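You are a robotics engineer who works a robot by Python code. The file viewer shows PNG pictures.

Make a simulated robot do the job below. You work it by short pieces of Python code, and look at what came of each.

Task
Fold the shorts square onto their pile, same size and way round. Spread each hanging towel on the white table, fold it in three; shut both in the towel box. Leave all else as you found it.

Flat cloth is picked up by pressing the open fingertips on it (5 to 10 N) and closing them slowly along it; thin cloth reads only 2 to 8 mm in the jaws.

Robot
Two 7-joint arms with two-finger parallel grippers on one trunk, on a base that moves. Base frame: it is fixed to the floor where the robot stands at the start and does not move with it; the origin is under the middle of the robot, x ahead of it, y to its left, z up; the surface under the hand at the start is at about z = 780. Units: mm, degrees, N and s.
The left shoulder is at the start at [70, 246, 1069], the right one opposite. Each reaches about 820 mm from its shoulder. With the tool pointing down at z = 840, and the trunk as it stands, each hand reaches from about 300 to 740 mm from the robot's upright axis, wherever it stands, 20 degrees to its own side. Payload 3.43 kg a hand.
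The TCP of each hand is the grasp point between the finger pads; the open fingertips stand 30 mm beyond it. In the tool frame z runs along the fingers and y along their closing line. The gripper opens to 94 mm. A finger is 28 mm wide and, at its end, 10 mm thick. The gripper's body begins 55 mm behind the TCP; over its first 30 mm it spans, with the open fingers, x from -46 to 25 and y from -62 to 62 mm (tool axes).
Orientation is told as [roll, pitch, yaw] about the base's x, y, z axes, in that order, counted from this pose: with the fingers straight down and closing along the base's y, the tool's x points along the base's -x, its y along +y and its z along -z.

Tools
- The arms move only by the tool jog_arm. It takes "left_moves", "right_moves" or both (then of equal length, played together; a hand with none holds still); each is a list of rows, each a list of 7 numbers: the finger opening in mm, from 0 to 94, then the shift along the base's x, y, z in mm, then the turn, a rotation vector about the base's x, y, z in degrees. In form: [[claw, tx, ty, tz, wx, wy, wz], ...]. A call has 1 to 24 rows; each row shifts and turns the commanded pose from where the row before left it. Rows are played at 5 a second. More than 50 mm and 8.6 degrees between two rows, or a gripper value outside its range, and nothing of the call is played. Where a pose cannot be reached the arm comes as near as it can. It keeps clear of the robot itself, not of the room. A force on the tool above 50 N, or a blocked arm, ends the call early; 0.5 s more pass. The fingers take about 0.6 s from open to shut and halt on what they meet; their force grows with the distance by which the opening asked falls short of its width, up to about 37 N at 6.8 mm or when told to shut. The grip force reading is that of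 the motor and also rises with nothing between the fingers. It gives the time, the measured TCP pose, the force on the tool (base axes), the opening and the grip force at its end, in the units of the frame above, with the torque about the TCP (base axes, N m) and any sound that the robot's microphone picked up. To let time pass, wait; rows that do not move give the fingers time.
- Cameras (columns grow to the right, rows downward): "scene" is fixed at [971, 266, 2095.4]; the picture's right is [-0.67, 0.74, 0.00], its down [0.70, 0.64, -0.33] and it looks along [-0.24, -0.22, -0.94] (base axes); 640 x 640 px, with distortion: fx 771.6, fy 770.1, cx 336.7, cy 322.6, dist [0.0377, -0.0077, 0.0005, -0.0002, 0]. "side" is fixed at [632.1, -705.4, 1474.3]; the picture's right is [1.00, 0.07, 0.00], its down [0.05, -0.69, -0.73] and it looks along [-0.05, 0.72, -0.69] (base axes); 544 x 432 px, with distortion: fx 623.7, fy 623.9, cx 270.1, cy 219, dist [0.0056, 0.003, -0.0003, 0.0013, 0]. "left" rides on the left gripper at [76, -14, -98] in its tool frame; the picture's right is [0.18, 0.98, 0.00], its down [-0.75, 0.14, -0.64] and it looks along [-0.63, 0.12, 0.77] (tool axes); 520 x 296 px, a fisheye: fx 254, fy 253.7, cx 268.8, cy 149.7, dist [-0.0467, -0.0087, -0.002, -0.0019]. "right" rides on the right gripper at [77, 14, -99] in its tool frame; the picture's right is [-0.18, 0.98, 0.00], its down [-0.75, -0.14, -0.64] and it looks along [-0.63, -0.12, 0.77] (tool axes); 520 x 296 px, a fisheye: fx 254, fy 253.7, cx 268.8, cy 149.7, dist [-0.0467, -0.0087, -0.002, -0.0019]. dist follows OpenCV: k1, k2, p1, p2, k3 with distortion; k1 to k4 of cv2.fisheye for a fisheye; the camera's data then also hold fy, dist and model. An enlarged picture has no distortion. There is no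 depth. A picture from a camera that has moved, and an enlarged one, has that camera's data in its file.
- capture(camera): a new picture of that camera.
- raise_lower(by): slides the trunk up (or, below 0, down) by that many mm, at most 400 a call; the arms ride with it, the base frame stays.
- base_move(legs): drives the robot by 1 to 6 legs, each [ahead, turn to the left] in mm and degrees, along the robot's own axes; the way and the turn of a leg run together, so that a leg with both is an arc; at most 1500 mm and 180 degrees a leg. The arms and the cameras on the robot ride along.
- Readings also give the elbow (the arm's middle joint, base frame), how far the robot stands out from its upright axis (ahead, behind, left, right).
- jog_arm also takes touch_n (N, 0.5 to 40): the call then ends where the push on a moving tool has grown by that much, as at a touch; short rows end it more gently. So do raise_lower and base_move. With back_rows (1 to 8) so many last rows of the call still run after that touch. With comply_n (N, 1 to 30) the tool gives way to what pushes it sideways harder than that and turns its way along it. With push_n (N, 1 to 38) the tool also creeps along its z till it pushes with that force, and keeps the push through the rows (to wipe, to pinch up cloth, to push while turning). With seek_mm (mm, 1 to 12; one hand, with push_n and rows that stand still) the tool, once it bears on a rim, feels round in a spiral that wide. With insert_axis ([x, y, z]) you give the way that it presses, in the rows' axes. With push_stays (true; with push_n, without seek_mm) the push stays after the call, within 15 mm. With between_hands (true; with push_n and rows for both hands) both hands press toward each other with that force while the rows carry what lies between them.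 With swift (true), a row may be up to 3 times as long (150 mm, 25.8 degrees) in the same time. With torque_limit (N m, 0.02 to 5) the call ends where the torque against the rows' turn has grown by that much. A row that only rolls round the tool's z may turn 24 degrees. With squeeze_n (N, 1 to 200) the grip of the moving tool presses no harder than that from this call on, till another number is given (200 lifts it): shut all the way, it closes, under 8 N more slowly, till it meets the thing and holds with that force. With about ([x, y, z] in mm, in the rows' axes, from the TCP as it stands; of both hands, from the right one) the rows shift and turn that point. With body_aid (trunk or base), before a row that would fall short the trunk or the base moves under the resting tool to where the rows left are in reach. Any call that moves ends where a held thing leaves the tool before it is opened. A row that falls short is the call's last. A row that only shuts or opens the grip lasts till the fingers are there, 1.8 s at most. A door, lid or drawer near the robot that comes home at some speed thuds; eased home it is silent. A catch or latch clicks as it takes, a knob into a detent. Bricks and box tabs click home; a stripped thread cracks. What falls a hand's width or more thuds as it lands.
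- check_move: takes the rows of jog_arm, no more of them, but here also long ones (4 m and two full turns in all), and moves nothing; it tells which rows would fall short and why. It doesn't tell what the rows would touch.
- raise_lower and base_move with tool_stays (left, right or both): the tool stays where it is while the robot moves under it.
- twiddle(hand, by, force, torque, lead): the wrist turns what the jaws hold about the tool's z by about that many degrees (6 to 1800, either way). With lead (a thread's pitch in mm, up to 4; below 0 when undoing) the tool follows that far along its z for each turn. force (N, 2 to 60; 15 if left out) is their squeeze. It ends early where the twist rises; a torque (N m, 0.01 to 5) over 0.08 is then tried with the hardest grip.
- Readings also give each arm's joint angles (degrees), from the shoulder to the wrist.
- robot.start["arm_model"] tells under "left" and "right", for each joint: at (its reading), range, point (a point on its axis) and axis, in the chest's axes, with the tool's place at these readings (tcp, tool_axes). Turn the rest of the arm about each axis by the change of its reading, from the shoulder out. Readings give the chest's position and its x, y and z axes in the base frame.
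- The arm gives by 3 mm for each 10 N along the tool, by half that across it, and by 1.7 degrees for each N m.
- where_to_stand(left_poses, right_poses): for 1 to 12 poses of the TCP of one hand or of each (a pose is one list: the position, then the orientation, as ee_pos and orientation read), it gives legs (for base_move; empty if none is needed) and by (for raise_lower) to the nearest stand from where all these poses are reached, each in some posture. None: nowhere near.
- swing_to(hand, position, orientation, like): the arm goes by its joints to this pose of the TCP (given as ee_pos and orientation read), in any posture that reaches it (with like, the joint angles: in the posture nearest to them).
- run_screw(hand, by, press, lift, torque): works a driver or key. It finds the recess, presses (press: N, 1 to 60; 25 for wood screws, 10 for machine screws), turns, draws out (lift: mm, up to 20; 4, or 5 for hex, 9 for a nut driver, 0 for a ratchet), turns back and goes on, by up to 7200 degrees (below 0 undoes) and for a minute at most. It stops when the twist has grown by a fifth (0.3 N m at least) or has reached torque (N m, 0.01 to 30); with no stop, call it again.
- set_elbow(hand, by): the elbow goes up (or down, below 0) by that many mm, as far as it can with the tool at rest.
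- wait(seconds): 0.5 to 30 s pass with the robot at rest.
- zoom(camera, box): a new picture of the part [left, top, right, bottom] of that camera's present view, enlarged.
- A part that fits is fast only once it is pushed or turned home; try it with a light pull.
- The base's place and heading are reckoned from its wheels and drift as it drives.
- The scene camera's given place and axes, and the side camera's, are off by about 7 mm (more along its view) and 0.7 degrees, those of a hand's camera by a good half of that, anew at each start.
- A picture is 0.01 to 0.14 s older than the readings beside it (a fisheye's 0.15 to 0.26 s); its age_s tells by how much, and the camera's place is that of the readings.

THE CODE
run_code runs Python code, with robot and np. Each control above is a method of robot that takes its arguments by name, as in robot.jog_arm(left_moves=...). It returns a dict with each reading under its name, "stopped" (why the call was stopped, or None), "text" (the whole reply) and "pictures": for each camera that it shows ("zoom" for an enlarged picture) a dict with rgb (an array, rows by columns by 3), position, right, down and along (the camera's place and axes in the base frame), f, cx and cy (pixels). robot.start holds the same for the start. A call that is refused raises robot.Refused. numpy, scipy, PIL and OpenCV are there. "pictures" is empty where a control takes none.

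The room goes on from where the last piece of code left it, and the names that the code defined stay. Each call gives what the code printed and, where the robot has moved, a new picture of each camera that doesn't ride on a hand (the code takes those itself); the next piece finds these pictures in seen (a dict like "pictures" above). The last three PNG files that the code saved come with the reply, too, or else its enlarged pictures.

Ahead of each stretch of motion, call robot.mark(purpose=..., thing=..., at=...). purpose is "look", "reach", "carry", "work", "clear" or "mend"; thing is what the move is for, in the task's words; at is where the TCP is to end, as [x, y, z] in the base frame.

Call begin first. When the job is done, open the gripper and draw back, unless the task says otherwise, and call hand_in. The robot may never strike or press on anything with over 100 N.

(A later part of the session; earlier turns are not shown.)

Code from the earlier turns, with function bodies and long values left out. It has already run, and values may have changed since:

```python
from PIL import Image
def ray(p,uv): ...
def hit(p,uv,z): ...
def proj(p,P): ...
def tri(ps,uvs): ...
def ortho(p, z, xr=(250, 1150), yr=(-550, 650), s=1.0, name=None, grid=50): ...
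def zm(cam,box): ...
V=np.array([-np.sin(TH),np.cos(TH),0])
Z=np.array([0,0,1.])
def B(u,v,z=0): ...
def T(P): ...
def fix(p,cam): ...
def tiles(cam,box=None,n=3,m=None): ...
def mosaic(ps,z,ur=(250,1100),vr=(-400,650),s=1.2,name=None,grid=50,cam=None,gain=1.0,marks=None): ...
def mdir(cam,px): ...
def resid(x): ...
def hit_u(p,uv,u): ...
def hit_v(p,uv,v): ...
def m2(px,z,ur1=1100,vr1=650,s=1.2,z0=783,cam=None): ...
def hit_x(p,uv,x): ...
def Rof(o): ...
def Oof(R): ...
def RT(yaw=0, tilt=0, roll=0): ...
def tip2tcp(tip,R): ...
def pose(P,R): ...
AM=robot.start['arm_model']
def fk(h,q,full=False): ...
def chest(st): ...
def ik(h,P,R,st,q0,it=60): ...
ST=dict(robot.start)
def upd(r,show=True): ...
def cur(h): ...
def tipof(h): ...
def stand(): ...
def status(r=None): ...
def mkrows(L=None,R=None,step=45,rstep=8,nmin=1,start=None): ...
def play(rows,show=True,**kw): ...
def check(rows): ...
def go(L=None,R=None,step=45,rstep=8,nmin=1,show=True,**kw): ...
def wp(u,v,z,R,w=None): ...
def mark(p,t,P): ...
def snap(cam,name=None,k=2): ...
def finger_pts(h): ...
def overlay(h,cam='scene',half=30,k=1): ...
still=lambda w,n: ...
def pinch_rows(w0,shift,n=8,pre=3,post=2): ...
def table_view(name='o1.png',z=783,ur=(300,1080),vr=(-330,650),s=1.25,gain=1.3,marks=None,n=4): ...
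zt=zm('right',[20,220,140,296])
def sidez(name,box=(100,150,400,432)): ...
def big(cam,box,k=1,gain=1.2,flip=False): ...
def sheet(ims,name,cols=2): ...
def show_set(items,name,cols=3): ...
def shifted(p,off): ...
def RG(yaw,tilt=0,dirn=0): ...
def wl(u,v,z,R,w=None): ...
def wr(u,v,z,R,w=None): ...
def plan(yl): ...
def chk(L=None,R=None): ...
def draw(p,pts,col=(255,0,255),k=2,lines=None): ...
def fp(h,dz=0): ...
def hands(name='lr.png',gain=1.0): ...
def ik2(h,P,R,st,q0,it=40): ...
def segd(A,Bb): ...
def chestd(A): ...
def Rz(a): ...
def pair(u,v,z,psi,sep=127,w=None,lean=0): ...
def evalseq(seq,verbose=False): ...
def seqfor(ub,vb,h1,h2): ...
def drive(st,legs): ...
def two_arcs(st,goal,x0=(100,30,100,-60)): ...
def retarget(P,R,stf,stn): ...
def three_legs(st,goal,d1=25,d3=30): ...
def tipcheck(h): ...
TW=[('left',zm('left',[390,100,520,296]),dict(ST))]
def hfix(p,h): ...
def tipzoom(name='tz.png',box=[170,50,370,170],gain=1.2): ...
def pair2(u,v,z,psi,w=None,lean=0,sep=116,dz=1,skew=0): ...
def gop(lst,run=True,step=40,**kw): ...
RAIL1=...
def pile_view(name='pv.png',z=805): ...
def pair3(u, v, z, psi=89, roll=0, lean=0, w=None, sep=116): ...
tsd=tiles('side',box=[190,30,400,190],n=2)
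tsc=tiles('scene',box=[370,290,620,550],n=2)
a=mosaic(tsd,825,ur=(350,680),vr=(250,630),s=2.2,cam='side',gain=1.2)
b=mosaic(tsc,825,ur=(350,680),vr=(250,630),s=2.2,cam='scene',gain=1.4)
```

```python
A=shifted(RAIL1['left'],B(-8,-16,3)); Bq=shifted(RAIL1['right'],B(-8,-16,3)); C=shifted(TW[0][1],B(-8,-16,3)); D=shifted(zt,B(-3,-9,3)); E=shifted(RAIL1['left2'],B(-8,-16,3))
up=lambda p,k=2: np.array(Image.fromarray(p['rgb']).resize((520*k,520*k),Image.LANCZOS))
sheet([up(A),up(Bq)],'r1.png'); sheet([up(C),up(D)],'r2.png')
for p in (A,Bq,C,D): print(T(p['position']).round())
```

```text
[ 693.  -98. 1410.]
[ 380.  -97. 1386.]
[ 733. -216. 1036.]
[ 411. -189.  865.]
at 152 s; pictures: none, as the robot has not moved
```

View /workdir/runs/start0/r1.png

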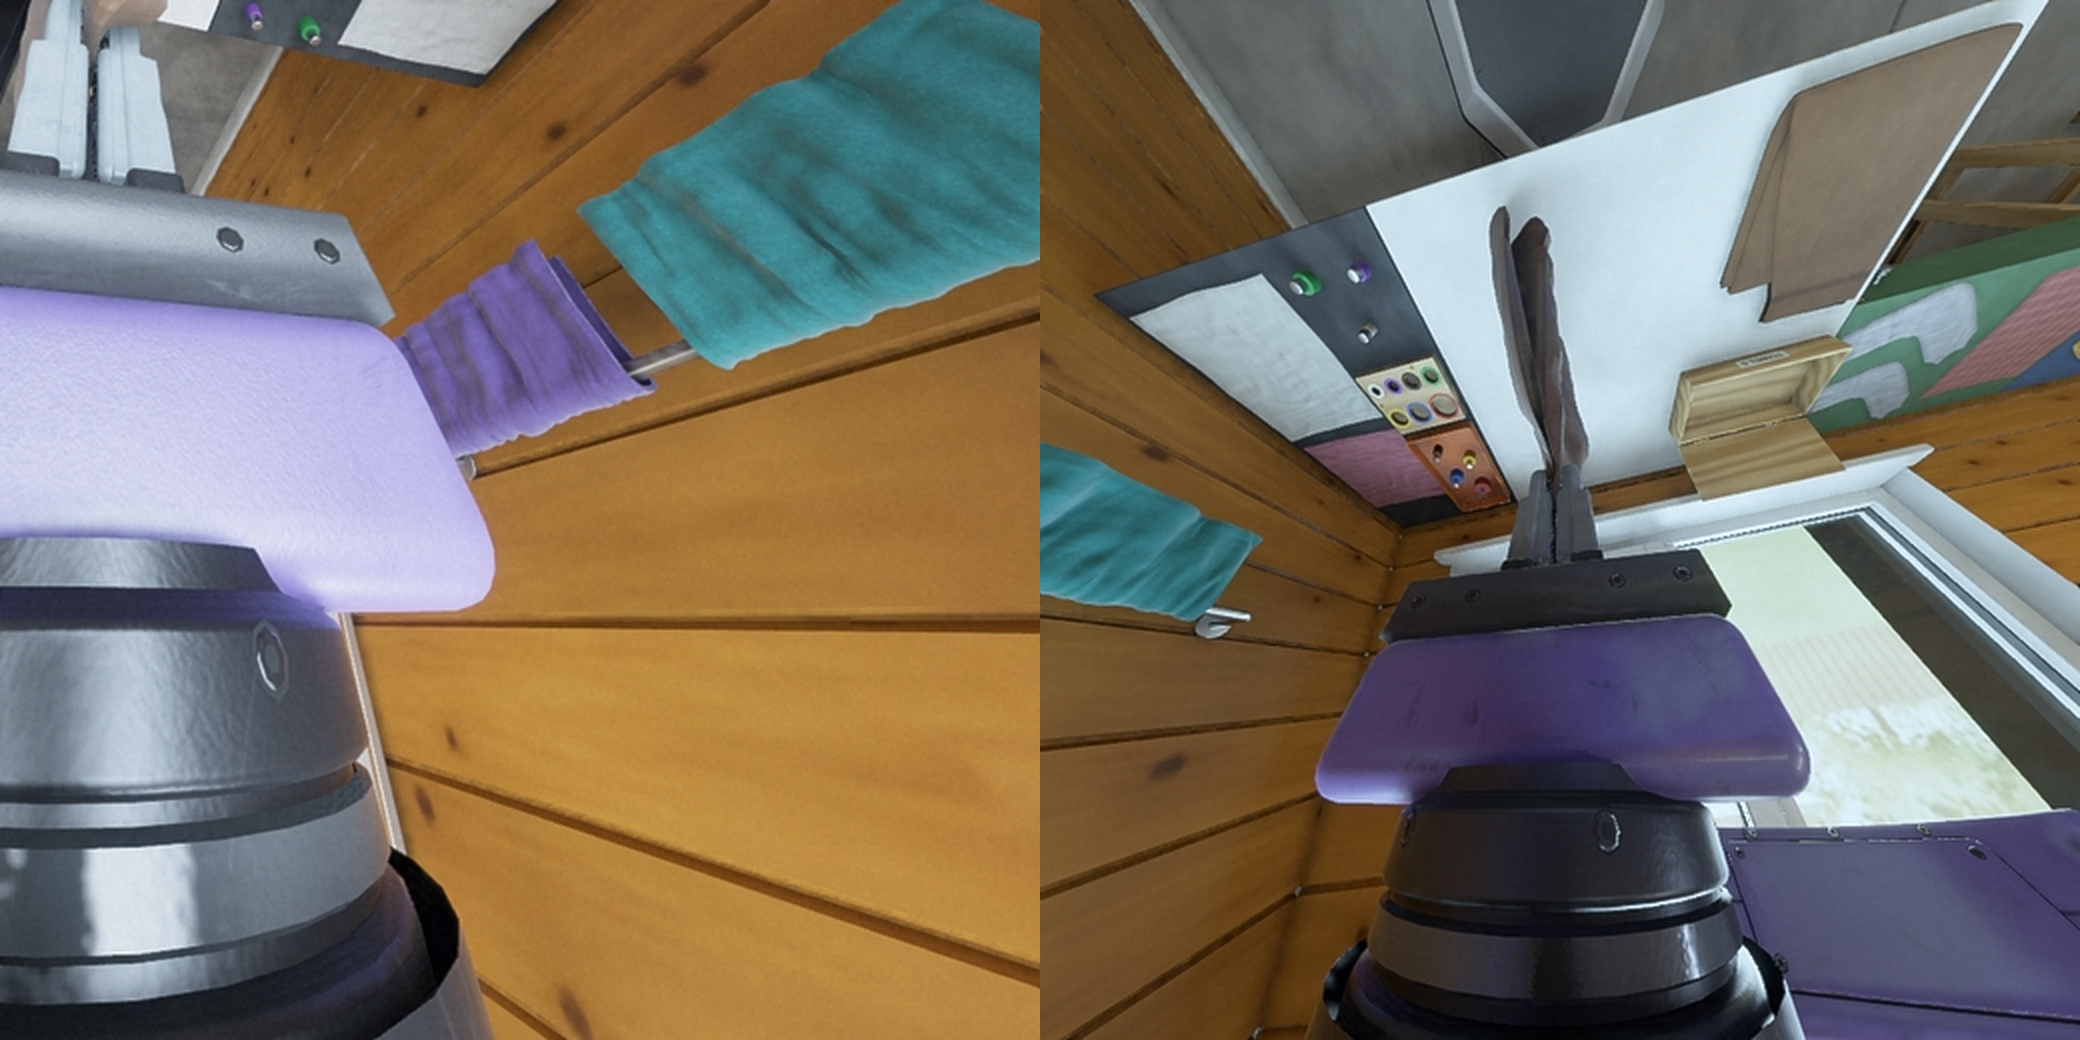

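View /workdir/runs/start0/r2.png

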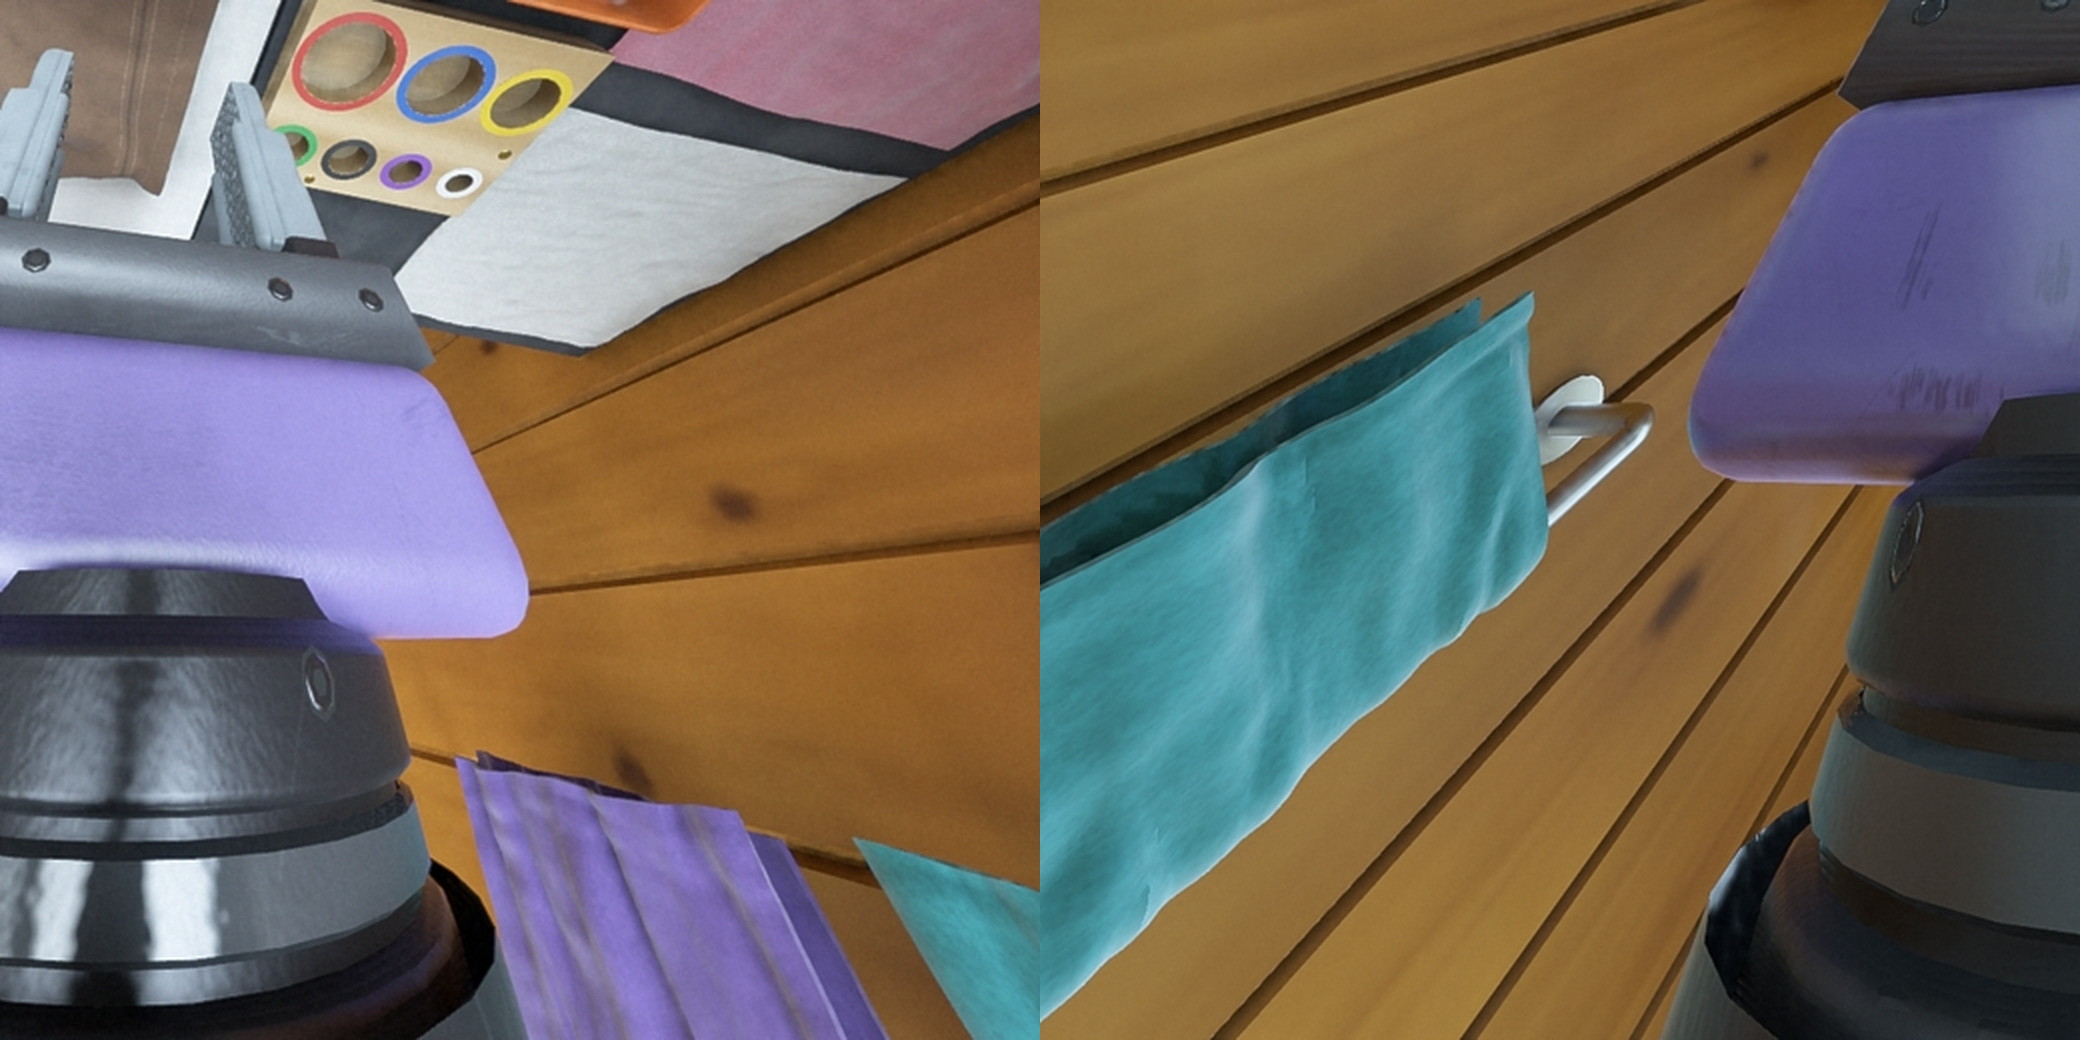

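```python
def t2(ps,uvs,n):
    X,e=tri(ps,[((a%1040)/2-.5,b/2-.5) for a,b in uvs]); print(n,T(X).round(),e); return T(X)
t2([Bq,D],[(1261,540),(1532,292)],'teal far front corner')
t2([Bq,D],[(1248,618),(1648,412)],'rail far end')
t2([Bq,D],[(1212,627),(1570,420)],'rose')
t2([A,C],[(579,209),(854,838)],'teal near front corner')
t2([A,C],[(533,240),(737,812)],'lilac far front corner')
t2([A,C],[(556,257),(783,839)],'lilac far back corner')
t2([A,C],[(485,86),(580,356)],'dark table corner')
t2([A,C],[(690,74),(731,503)],'knot')
for n,p,uv in [('rail mid',A,(665,358)),('teal top near',A,(728,366)),('lilac top far',A,(650,390)),('rail near end',A,(467,466)),('lilac near front corner',C,(456,757)),('teal top far',D,(1545-1040,555)),('teal far back corner',D,(1481-1040,297))]:
    print(n,[hit_v(p,(uv[0]/2-.5,uv[1]/2-.5),v) for v in (-740,-760,-780)])
```

```text
teal far front corner [ 684. -678. 1071.] [0.9, 0.9]
rail far end [ 740. -696. 1197.] [0.2, 0.2]
rose [ 740. -759. 1201.] [1.5, 1.5]
teal near front corner [ 397. -677. 1061.] [4.3, 4.3]
lilac far front corner [ 335. -679. 1061.] [2.7, 2.7]
lilac far back corner [ 324. -716. 1069.] [1.8, 1.8]
dark table corner [ 374. -762.  777.] [7.3, 7.3]
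knot [ 516. -667.  972.] [60.1, 60.1]
rail mid [array([ 333.5, -740. , 1181.6]), array([ 322.3, -760. , 1174.5]), array([ 311.1, -780. , 1167.4])]
teal top near [array([ 372.1, -740. , 1201.8]), array([ 362.1, -760. , 1195.3]), array([ 352.1, -780. , 1188.8])]
lilac top far [array([ 301.4, -740. , 1200.5]), array([ 289.2, -760. , 1194. ]), array([ 277. , -780. , 1187.4])]
rail near end [array([  36.1, -740. , 1214.7]), array([  15.6, -760. , 1208.6]), array([  -4.8, -780. , 1202.5])]
lilac near front corner [array([ -28.9, -740. , 1070.3]), array([ -57.9, -760. , 1071.6]), array([ -86.9, -780. , 1073. ])]
teal top far [array([ 711.9, -740. , 1255.7]), array([ 722.8, -760. , 1269.9]), array([ 733.8, -780. , 1284.1])]
teal far back corner [array([ 699.4, -740. , 1083. ]), array([ 709.9, -760. , 1090.9]), array([ 720.3, -780. , 1098.8])]
at 152 s; pictures: none, as the robot has not moved
```

```python
def RW(h,tilt,dirn):  # closing axis in the plane of the lean, camera on the outer side
    return RG(dirn+(-90 if h=='left' else 90),tilt,dirn)
def two(u,v,z,tilt,dirn,sep,w=None,dz=0):
    d=Rz(dirn)@V; c=B(u,v,z)
    return tuple((tip2tcp(c+s*d*sep/2+s*dz*Z/2,RW(h,tilt,dirn)),RW(h,tilt,dirn),w) for h,s in (('left',1),('right',-1)))
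def evalseq(seq,verbose=False):
    q={h:np.array(ST[h+'_joint angles'],float) for h in ('left','right')};worst=0;md=1e9;mc=1e9
    for st,(l,r_) in seq:
        A={};es=[]
        for h,x in (('left',l),('right',r_)):
            q[h],e,A[h]=ik2(h,x[0],x[1],st,q[h]); worst=max(worst,e); mc=min(mc,chestd(A[h])); es.append(round(e))
        d=min(segd(A['left'],A['right']),segd(A['right'],A['left'])); md=min(md,d)
        if verbose: print(st,q['left'].round(),q['right'].round(),es,round(d),round(mc),'elbow z',(A['left'][1][2]+st[3]).round(),(A['right'][1][2]+st[3]).round())
    return round(worst),round(md),round(mc)
for zc in (1256,1150,1069):
    s1=(135,-100,-90,zc); m=(135,85,0,zc)
    seq=[(s1,two(192,-560,1000,t,-90,260)) for t in (30,60,90,115,140)]+[(s1,two(192,-678,1085,140,-90,260)),(s1,two(192,-620,1150,110,-90,260)),(s1,two(192,-590,1200,70,-90,260)),(m,two(740,70,1090,30,0,260)),(m,two(600,70,950,40,0,260)),(m,two(480,70,795,45,0,260)),(m,two(470,70,785,0,0,260)),(m,two(660,70,800,-35,0,260)),(m,two(755,70,785,0,0,260)),(m,two(570,70,805,40,0,260))]
    print(zc,evalseq(seq,zc==1150))
```

```text
1256 (300, 87, 114)
(135, -100, -90, 1150) [165.  29.  22. 137. -75. -42.   1.] [137.  29.  56. 127. -74. -71.  25.] [0, 0] 260 174 elbow z 1392.0 1332.0
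(135, -100, -90, 1150) [ 148.   31.   29.  142. -120.  -70.   55.] [ 138.   17.   48.  141. -109.  -87.   71.] [59, 0] 235 134 elbow z 1354.0 1348.0
(135, -100, -90, 1150) [ 116.   29.   24.  142. -140. -140.  106.] [ 126.   -5.   37.  137. -102. -138.  121.] [31, 0] 252 105 elbow z 1239.0 1299.0
(135, -100, -90, 1150) [  95.   40.   31.  131. -160. -161.  108.] [ 123.  -21.   26.  127.  -80. -162.  154.] [0, 44] 265 105 elbow z 1144.0 1271.0
(135, -100, -90, 1150) [  94.   36.   32.  119. -162. -162.  113.] [ 119.  -21.   20.  117.  -88. -162.  152.] [81, 135] 274 105 elbow z 1143.0 1254.0
(135, -100, -90, 1150) [ 101.   29.   35.  102. -160. -157.  117.] [ 117.  -21.   12.   97.  -91. -162.  152.] [0, 36] 262 105 elbow z 1176.0 1246.0
(135, -100, -90, 1150) [ 145.   26.   20.  142. -144. -125.  101.] [ 148.   -7.   34.  133. -110. -126.  115.] [1, 0] 260 105 elbow z 1352.0 1380.0
(135, -100, -90, 1150) [168.  57.  44. 142. -98. -75.  21.] [168.  25.  51. 134. -91. -70.  42.] [9, 0] 258 105 elbow z 1318.0 1413.0
(135, 85, 0, 1150) [137.  27.  53.  96. -56. -71. -10.] [140.  30.  48.  98. -56. -68. -14.] [0, 0] 260 105 elbow z 1334.0 1339.0
(135, 85, 0, 1150) [ 140.   26.   40.  137. -104.  -62.   44.] [ 144.   31.   34.  139. -108.  -59.   40.] [0, 0] 260 105 elbow z 1341.0 1342.0
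(135, 85, 0, 1150) [ 106.    5.   31.  141. -124. -101.   98.] [ 101.   17.   29.  142. -131. -104.   92.] [0, 10] 254 74 elbow z 1206.0 1181.0
(135, 85, 0, 1150) [124.  12.  31. 128. -77. -37.  15.] [125.  18.  27. 130. -81. -38.  12.] [0, 0] 260 74 elbow z 1289.0 1288.0
(135, 85, 0, 1150) [  84.   -1.   46.   28.    3. -122.  -27.] [  87.    3.   44.   34.    2. -118.  -30.] [0, 0] 260 74 elbow z 1101.0 1114.0
(135, 85, 0, 1150) [ 98.   5.  39.  54. -30. -68. -39.] [ 99.   9.  38.  57. -31. -66. -41.] [0, 0] 260 74 elbow z 1167.0 1173.0
(135, 85, 0, 1150) [ 132.  -21.   21.  131.   17.   50. -104.] [132. -21.  15. 134.   8.  51. -98.] [0, 0] 260 74 elbow z 1309.0 1309.0
1150 (135, 235, 74)
1069 (105, 156, 73)
at 152 s; pictures: none, as the robot has not moved
```

```python
snap('scene','sc.png',2); snap('side','sd.png',2)
print(AM['left']); print(AM['right']['range']); status()
print({k:v for k,v in ST.items() if k not in ('text','arm_model')})
```

```text
{'at': [149.36, -0.98, 23.78, 100.96, 1.86, -59.75, 46.32], 'range': [[-66.0, 170.0], [-23.0, 147.0], [-147.0, 147.0], [2.0, 144.0], [-164.0, 164.0], [-164.0, 164.0], [-172.0, 172.0]], 'point': [[69.9, 177.1, 0.1], [69.9, 246.3, 0.1], [114.1, 244.9, 74.8], [240.6, 229.5, 235.1], [331.9, 184.7, 190.4], [484.9, 95.4, 47.7], [484.9, 95.3, -7.3]], 'axis': [[0.0, -1.0, 0.0001], [-0.8604, 0.0, 0.5096], [-0.5095, 0.017, -0.8603], [0.3549, 0.9149, -0.1921], [-0.6726, 0.3926, 0.6272], [-0.6254, -0.5981, 0.5012], [0.0, 0.0017, 1.0]], 'slides': [False, False, False, False, False, False, False], 'tcp': [484.9, 95.0, -142.3], 'tool_axes': [[-1.0, -0.0014, 0.0], [-0.0014, 1.0, -0.0017], [0.0, -0.0017, -1.0]]}
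[[-66.0, 170.0], [-23.0, 147.0], [-147.0, 147.0], [2.0, 144.0], [-164.0, 164.0], [-164.0, 164.0], [-172.0, 172.0]]
l tip [590.8 555.1 927.4] o [  4.9  -0.1 -90.1] w 30.2 g 0.0 F [-0.   0.1 -0.1] q [110  30  39  79 -46 -60 -66]
r tip [588.9 425.1 928.3] o [ -5.3 -14.4  91.2] w 30.4 g 0.1 F [ 1.4 -0.1  0.4] q [ 96  -5  61  68 -64 -60  21]
stand (np.float64(145.2), np.float64(95.4), np.float64(24.1), 1256.2) t 152.2 []
{'stopped': None, 'clock': 152.2, 'left_ee_pos': [716.5, 375.3, 957.3], 'left_orientation': [4.9, -0.1, -105.8], 'left_ft_force': [0.0, 0.1, -0.1], 'left_torque': [-0.02, -0.02, -0.03], 'left_width': 30.2, 'left_grasp_force': 0.0, 'left_joint angles': [109.8, 30.0, 38.8, 79.3, -45.5, -59.5, -65.6], 'left_elbow': [429.0, 470.0, 1323.0], 'right_ee_pos': [677.4, 243.4, 957.2], 'right_orientation': [-5.3, -14.4, 75.5], 'right_ft_force': [1.3, -0.5, 0.4], 'right_torque': [0.07, 0.21, 0.04], 'right_width': 30.4, 'right_grasp_force': 0.1, 'right_joint angles': [95.8, -4.7, 61.3, 68.3, -63.5, -60.2, 21.2], 'right_elbow': [547.0, -90.0, 1271.0], 'trunk travel left (down, up)': [-836.0, 4.0], 'robot x, y, heading': [168.7, 51.3, 8.7], 'stands out': [640.0, 270.0, 450.0, 310.0], 'chest position': [165.6, 52.6, 1256.2], 'chest axes': [[0.9892, 0.1466, -0.0002], [-0.1466, 0.9892, -0.0003], [0.0002, 0.0003, 1.0]], 'pictures': {'scene': {'position': array([ 971. ,  266. , 2095.4]), 'right': array([-0.6732,  0.7395,  0.    ]), 'down': array([ 0.6985,  0.6358, -0.3284]), 'along': array([-0.2429, -0.2211, -0.9445]), 'f': 771.6, 'cx': 336.7, 'cy': 322.6, 'fy': 770.1, 'dist': array([ 0.0377, -0.0077,  0.0005, -0.0002,  0.    ]), 'model': 'radial', 'age_s': 0.119, 'rgb': array([[[ 59,  35,  10],
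        [ 62,  39,  14],
        [ 68,  45,  19],
        ...,
        [156, 150, 213],
        [160, 155, 217],
        [163, 159, 219]],

       [[ 67,  42,  17],
        [ 63,  40,  13],
        [ 64,  40,  15],
        ...,
        [157, 152, 214],
        [158, 153, 215],
        [158, 153, 215]],

       [[ 66,  38,  13],
        [ 61,  37,  10],
        [ 67,  41,  14],
        ...,
        [160, 156, 217],
        [160, 155, 217],
        [158, 154, 215]],

       ...,

       [[121, 131, 136],
        [122, 131, 136],
        [126, 135, 140],
        ...,
        [ 97,  91,  86],
        [ 94,  90,  84],
        [ 92,  89,  81]],

       [[123, 133, 137],
        [125, 135, 139],
        [122, 131, 136],
        ...,
        [ 95,  90,  86],
        [ 95,  91,  85],
        [ 91,  88,  82]],

       [[121, 131, 137],
        [124, 135, 140],
        [125, 134, 139],
        ...,
        [ 89,  84,  80],
        [ 93,  88,  85],
        [ 98,  92,  88]]], shape=(640, 640, 3), dtype=uint8)}, 'right': {'position': array([ 331.8, -340.7, 1122.5]), 'right': array([0.184 , 0.9829, 0.0014]), 'down': array([ 0.7517, -0.1417,  0.644 ]), 'along': array([ 0.6332, -0.1175, -0.765 ]), 'f': 254.0, 'cx': 268.8, 'cy': 149.7, 'fy': 253.7, 'dist': array([-0.0467, -0.0087, -0.002 , -0.0019]), 'model': 'fisheye', 'age_s': 0.228, 'rgb': array([[[0, 0, 1],
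        [0, 0, 0],
        [0, 0, 0],
        ...,
        [0, 0, 0],
        [0, 0, 0],
        [0, 0, 0]],

       [[0, 1, 0],
        [0, 0, 0],
        [0, 0, 0],
        ...,
        [1, 0, 0],
        [1, 1, 1],
        [0, 0, 1]],

       [[2, 2, 1],
        [1, 0, 0],
        [0, 0, 0],
        ...,
        [0, 0, 0],
        [1, 1, 1],
        [1, 0, 1]],

       ...,

       [[0, 0, 0],
        [0, 0, 0],
        [1, 2, 0],
        ...,
        [0, 0, 0],
        [1, 1, 0],
        [0, 0, 0]],

       [[0, 0, 0],
        [0, 0, 0],
        [0, 0, 0],
        ...,
        [0, 0, 0],
        [1, 1, 1],
        [1, 2, 1]],

       [[1, 0, 1],
        [2, 1, 2],
        [1, 2, 1],
        ...,
        [0, 0, 0],
        [1, 0, 0],
        [1, 1, 1]]], shape=(296, 520, 3), dtype=uint8)}, 'left': {'position': array([ 408.6,   80.7, 1023.6]), 'right': array([-0.1855,  0.9826, -0.001 ]), 'down': array([0.7523, 0.1426, 0.6432]), 'along': array([ 0.6321,  0.1186, -0.7657]), 'f': 254.0, 'cx': 268.8, 'cy': 149.7, 'fy': 253.7, 'dist': array([-0.0467, -0.0087, -0.002 , -0.0019]), 'model': 'fisheye', 'age_s': 0.206, 'rgb': array([[[0, 0, 0],
        [0, 0, 0],
        [0, 0, 0],
        ...,
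        [0, 1, 0],
        [0, 0, 0],
        [0, 0, 0]],

       [[0, 0, 1],
        [0, 0, 0],
        [0, 0, 0],
        ...,
        [1, 1, 0],
        [0, 0, 0],
        [0, 0, 0]],

       [[0, 0, 0],
        [0, 0, 0],
        [0, 0, 0],
        ...,
        [0, 0, 0],
        [0, 0, 0],
        [0, 3, 0]],

       ...,

       [[0, 0, 0],
        [0, 0, 0],
        [0, 0, 0],
        ...,
        [3, 4, 3],
        [2, 2, 3],
        [0, 0, 1]],

       [[1, 1, 1],
        [1, 1, 1],
        [0, 0, 0],
        ...,
        [1, 2, 1],
        [2, 2, 3],
        [2, 2, 3]],

       [[1, 0, 1],
        [0, 0, 0],
        [1, 2, 1],
        ...,
        [0, 0, 0],
        [0, 2, 2],
        [1, 3, 3]]], shape=(296, 520, 3), dtype=uint8)}, 'side': {'position': array([ 632.1, -705.4, 1474.3]), 'right': array([0.9975, 0.0705, 0.    ]), 'down': array([ 0.0484, -0.6857, -0.7263]), 'along': array([-0.0512,  0.7244, -0.6874]), 'f': 623.7, 'cx': 270.1, 'cy': 219.0, 'fy': 623.9, 'dist': array([ 0.0056,  0.003 , -0.0003,  0.0013,  0.    ]), 'model': 'radial', 'age_s': 0.058, 'rgb': array([[[114,  99,  70],
        [125, 108,  79],
        [126, 112,  79],
        ...,
        [129,  93,  87],
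        [125,  83,  79],
        [124,  84,  81]],

       [[120, 108,  78],
        [129, 114,  85],
        [134, 114,  85],
        ...,
        [134,  94,  90],
        [138,  95,  92],
        [143, 100,  98]],

       [[119, 102,  75],
        [127, 112,  85],
        [127, 109,  81],
        ...,
        [128,  86,  84],
        [131,  86,  86],
        [134,  90,  86]],

       ...,

       [[198, 202, 205],
        [202, 205, 205],
        [205, 208, 205],
        ...,
        [146, 144, 139],
        [146, 146, 141],
        [145, 143, 139]],

       [[203, 210, 212],
        [204, 206, 208],
        [202, 201, 202],
        ...,
        [143, 141, 137],
        [145, 144, 140],
        [142, 138, 134]],

       [[202, 208, 207],
        [202, 205, 205],
        [201, 203, 203],
        ...,
        [139, 139, 134],
        [142, 142, 138],
        [141, 140, 137]]], shape=(432, 544, 3), dtype=uint8)}}, "left joints allow a turn about the tool's z of": [120.0, -300.0], "right joints allow a turn about the tool's z of": [170.0, -190.0], 'left_mean force': [-0.97, -0.28, -0.22], 'right_mean force': [-0.36, -1.05, -0.98], 'stopped in row 5 (right hand)': "the force on the tool changed by as much as was asked; the commanded pose now lies on the row's line, as far along as the tool got", 'stopped in row 6 (left hand)': "the force on the tool changed by as much as was asked; the commanded pose now lies on the row's line, as far along as the tool got", 'left hand out of reach, approached as far as the arm can': 'row 3 (row 3: joint 4 at its end (1 is at the shoulder); short by 12.0 mm and 3.0 degrees)', 'stopped in row 7 (right hand)': "the force on the tool changed by as much as was asked; the commanded pose now lies on the row's line, as far along as the tool got"}
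at 152 s; pictures: sc.png, sd.png
```

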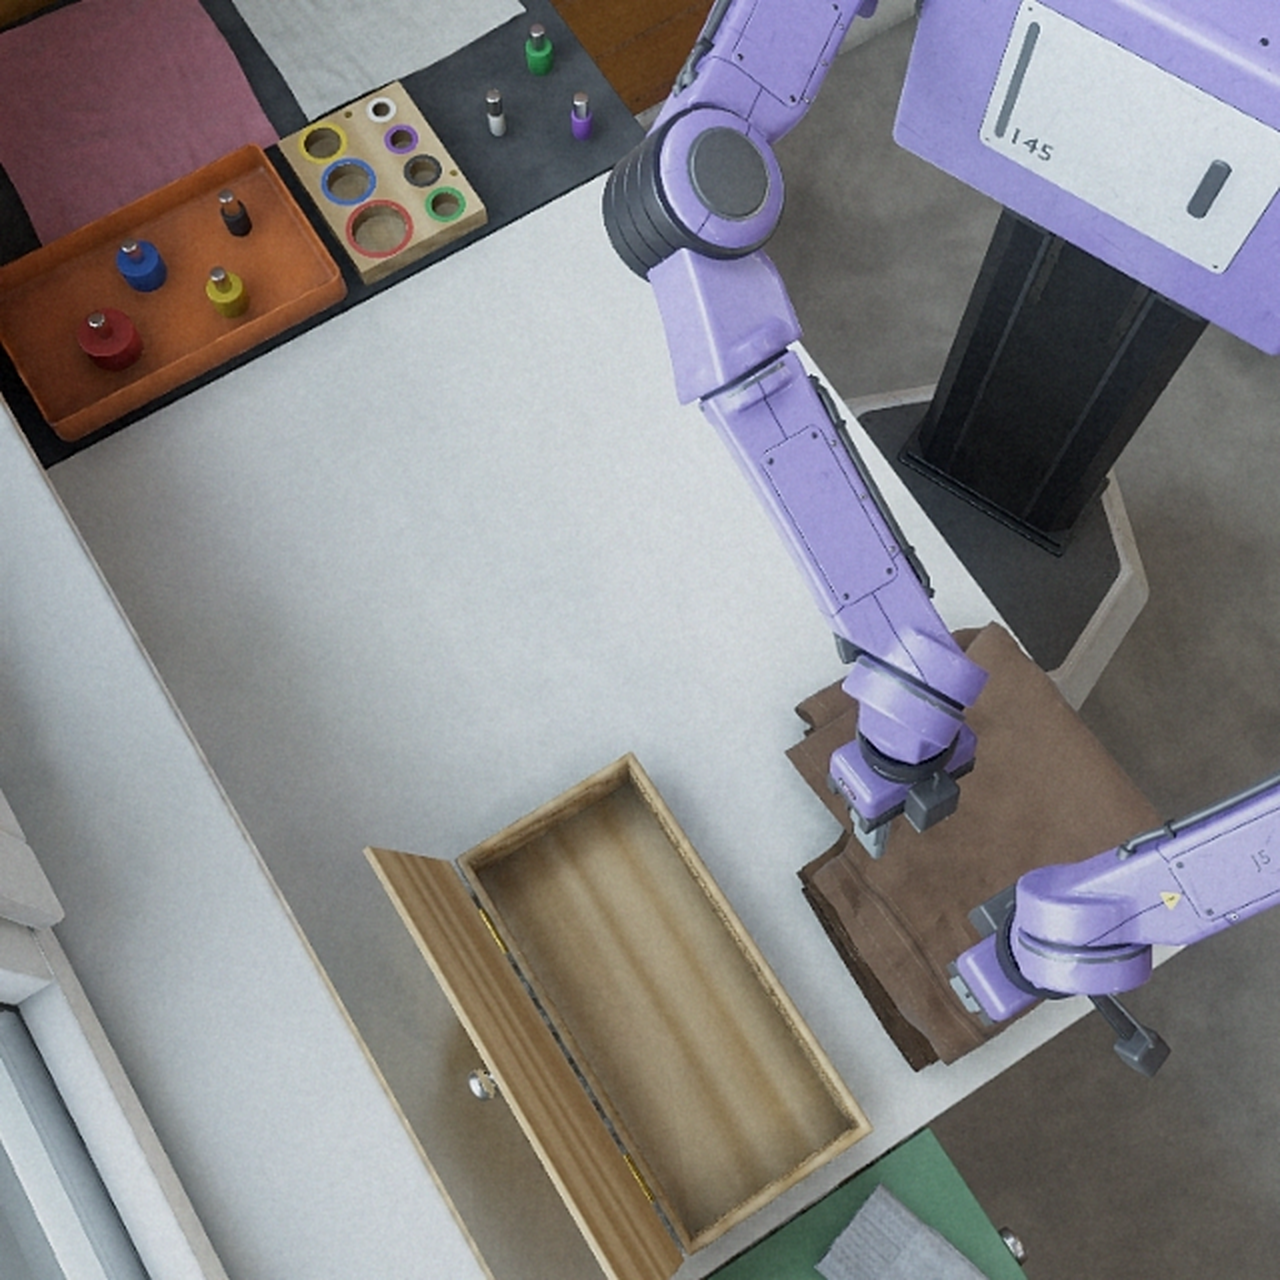

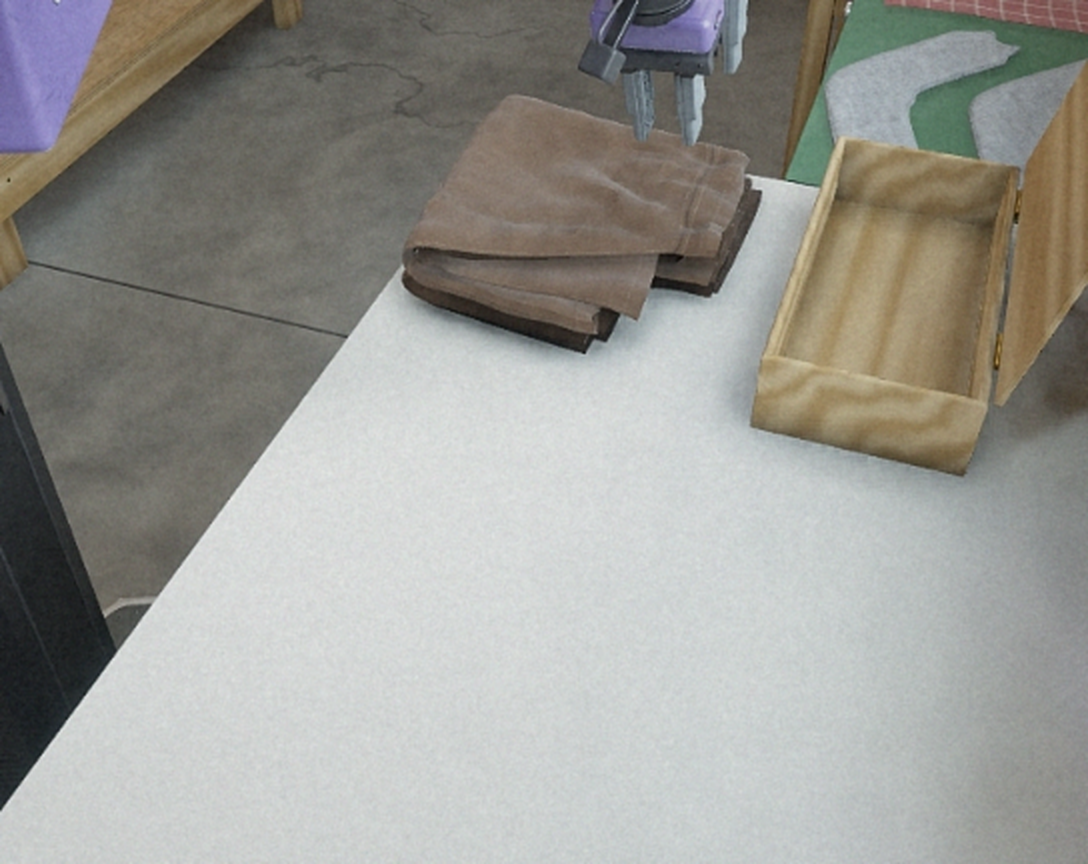

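```python
import os,glob
fs=sorted(glob.glob('/workdir/runs/start0/*.png'),key=os.path.getmtime)
print([os.path.basename(f) for f in fs]); print(os.getcwd())
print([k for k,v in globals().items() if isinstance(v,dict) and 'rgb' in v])
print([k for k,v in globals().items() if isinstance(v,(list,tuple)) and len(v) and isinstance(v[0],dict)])
```

```text
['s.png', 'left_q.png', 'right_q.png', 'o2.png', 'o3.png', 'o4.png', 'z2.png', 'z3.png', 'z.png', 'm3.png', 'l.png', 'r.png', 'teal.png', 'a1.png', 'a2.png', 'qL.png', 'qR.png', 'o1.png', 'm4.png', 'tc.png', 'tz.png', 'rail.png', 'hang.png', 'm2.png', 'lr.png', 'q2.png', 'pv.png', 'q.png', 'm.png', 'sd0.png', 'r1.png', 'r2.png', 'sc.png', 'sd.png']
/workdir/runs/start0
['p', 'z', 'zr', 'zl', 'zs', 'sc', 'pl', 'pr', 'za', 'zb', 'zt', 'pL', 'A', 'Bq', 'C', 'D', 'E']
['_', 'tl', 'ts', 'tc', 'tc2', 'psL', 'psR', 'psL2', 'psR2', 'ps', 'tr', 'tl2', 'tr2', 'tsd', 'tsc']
at 152 s; pictures: none, as the robot has not moved
```

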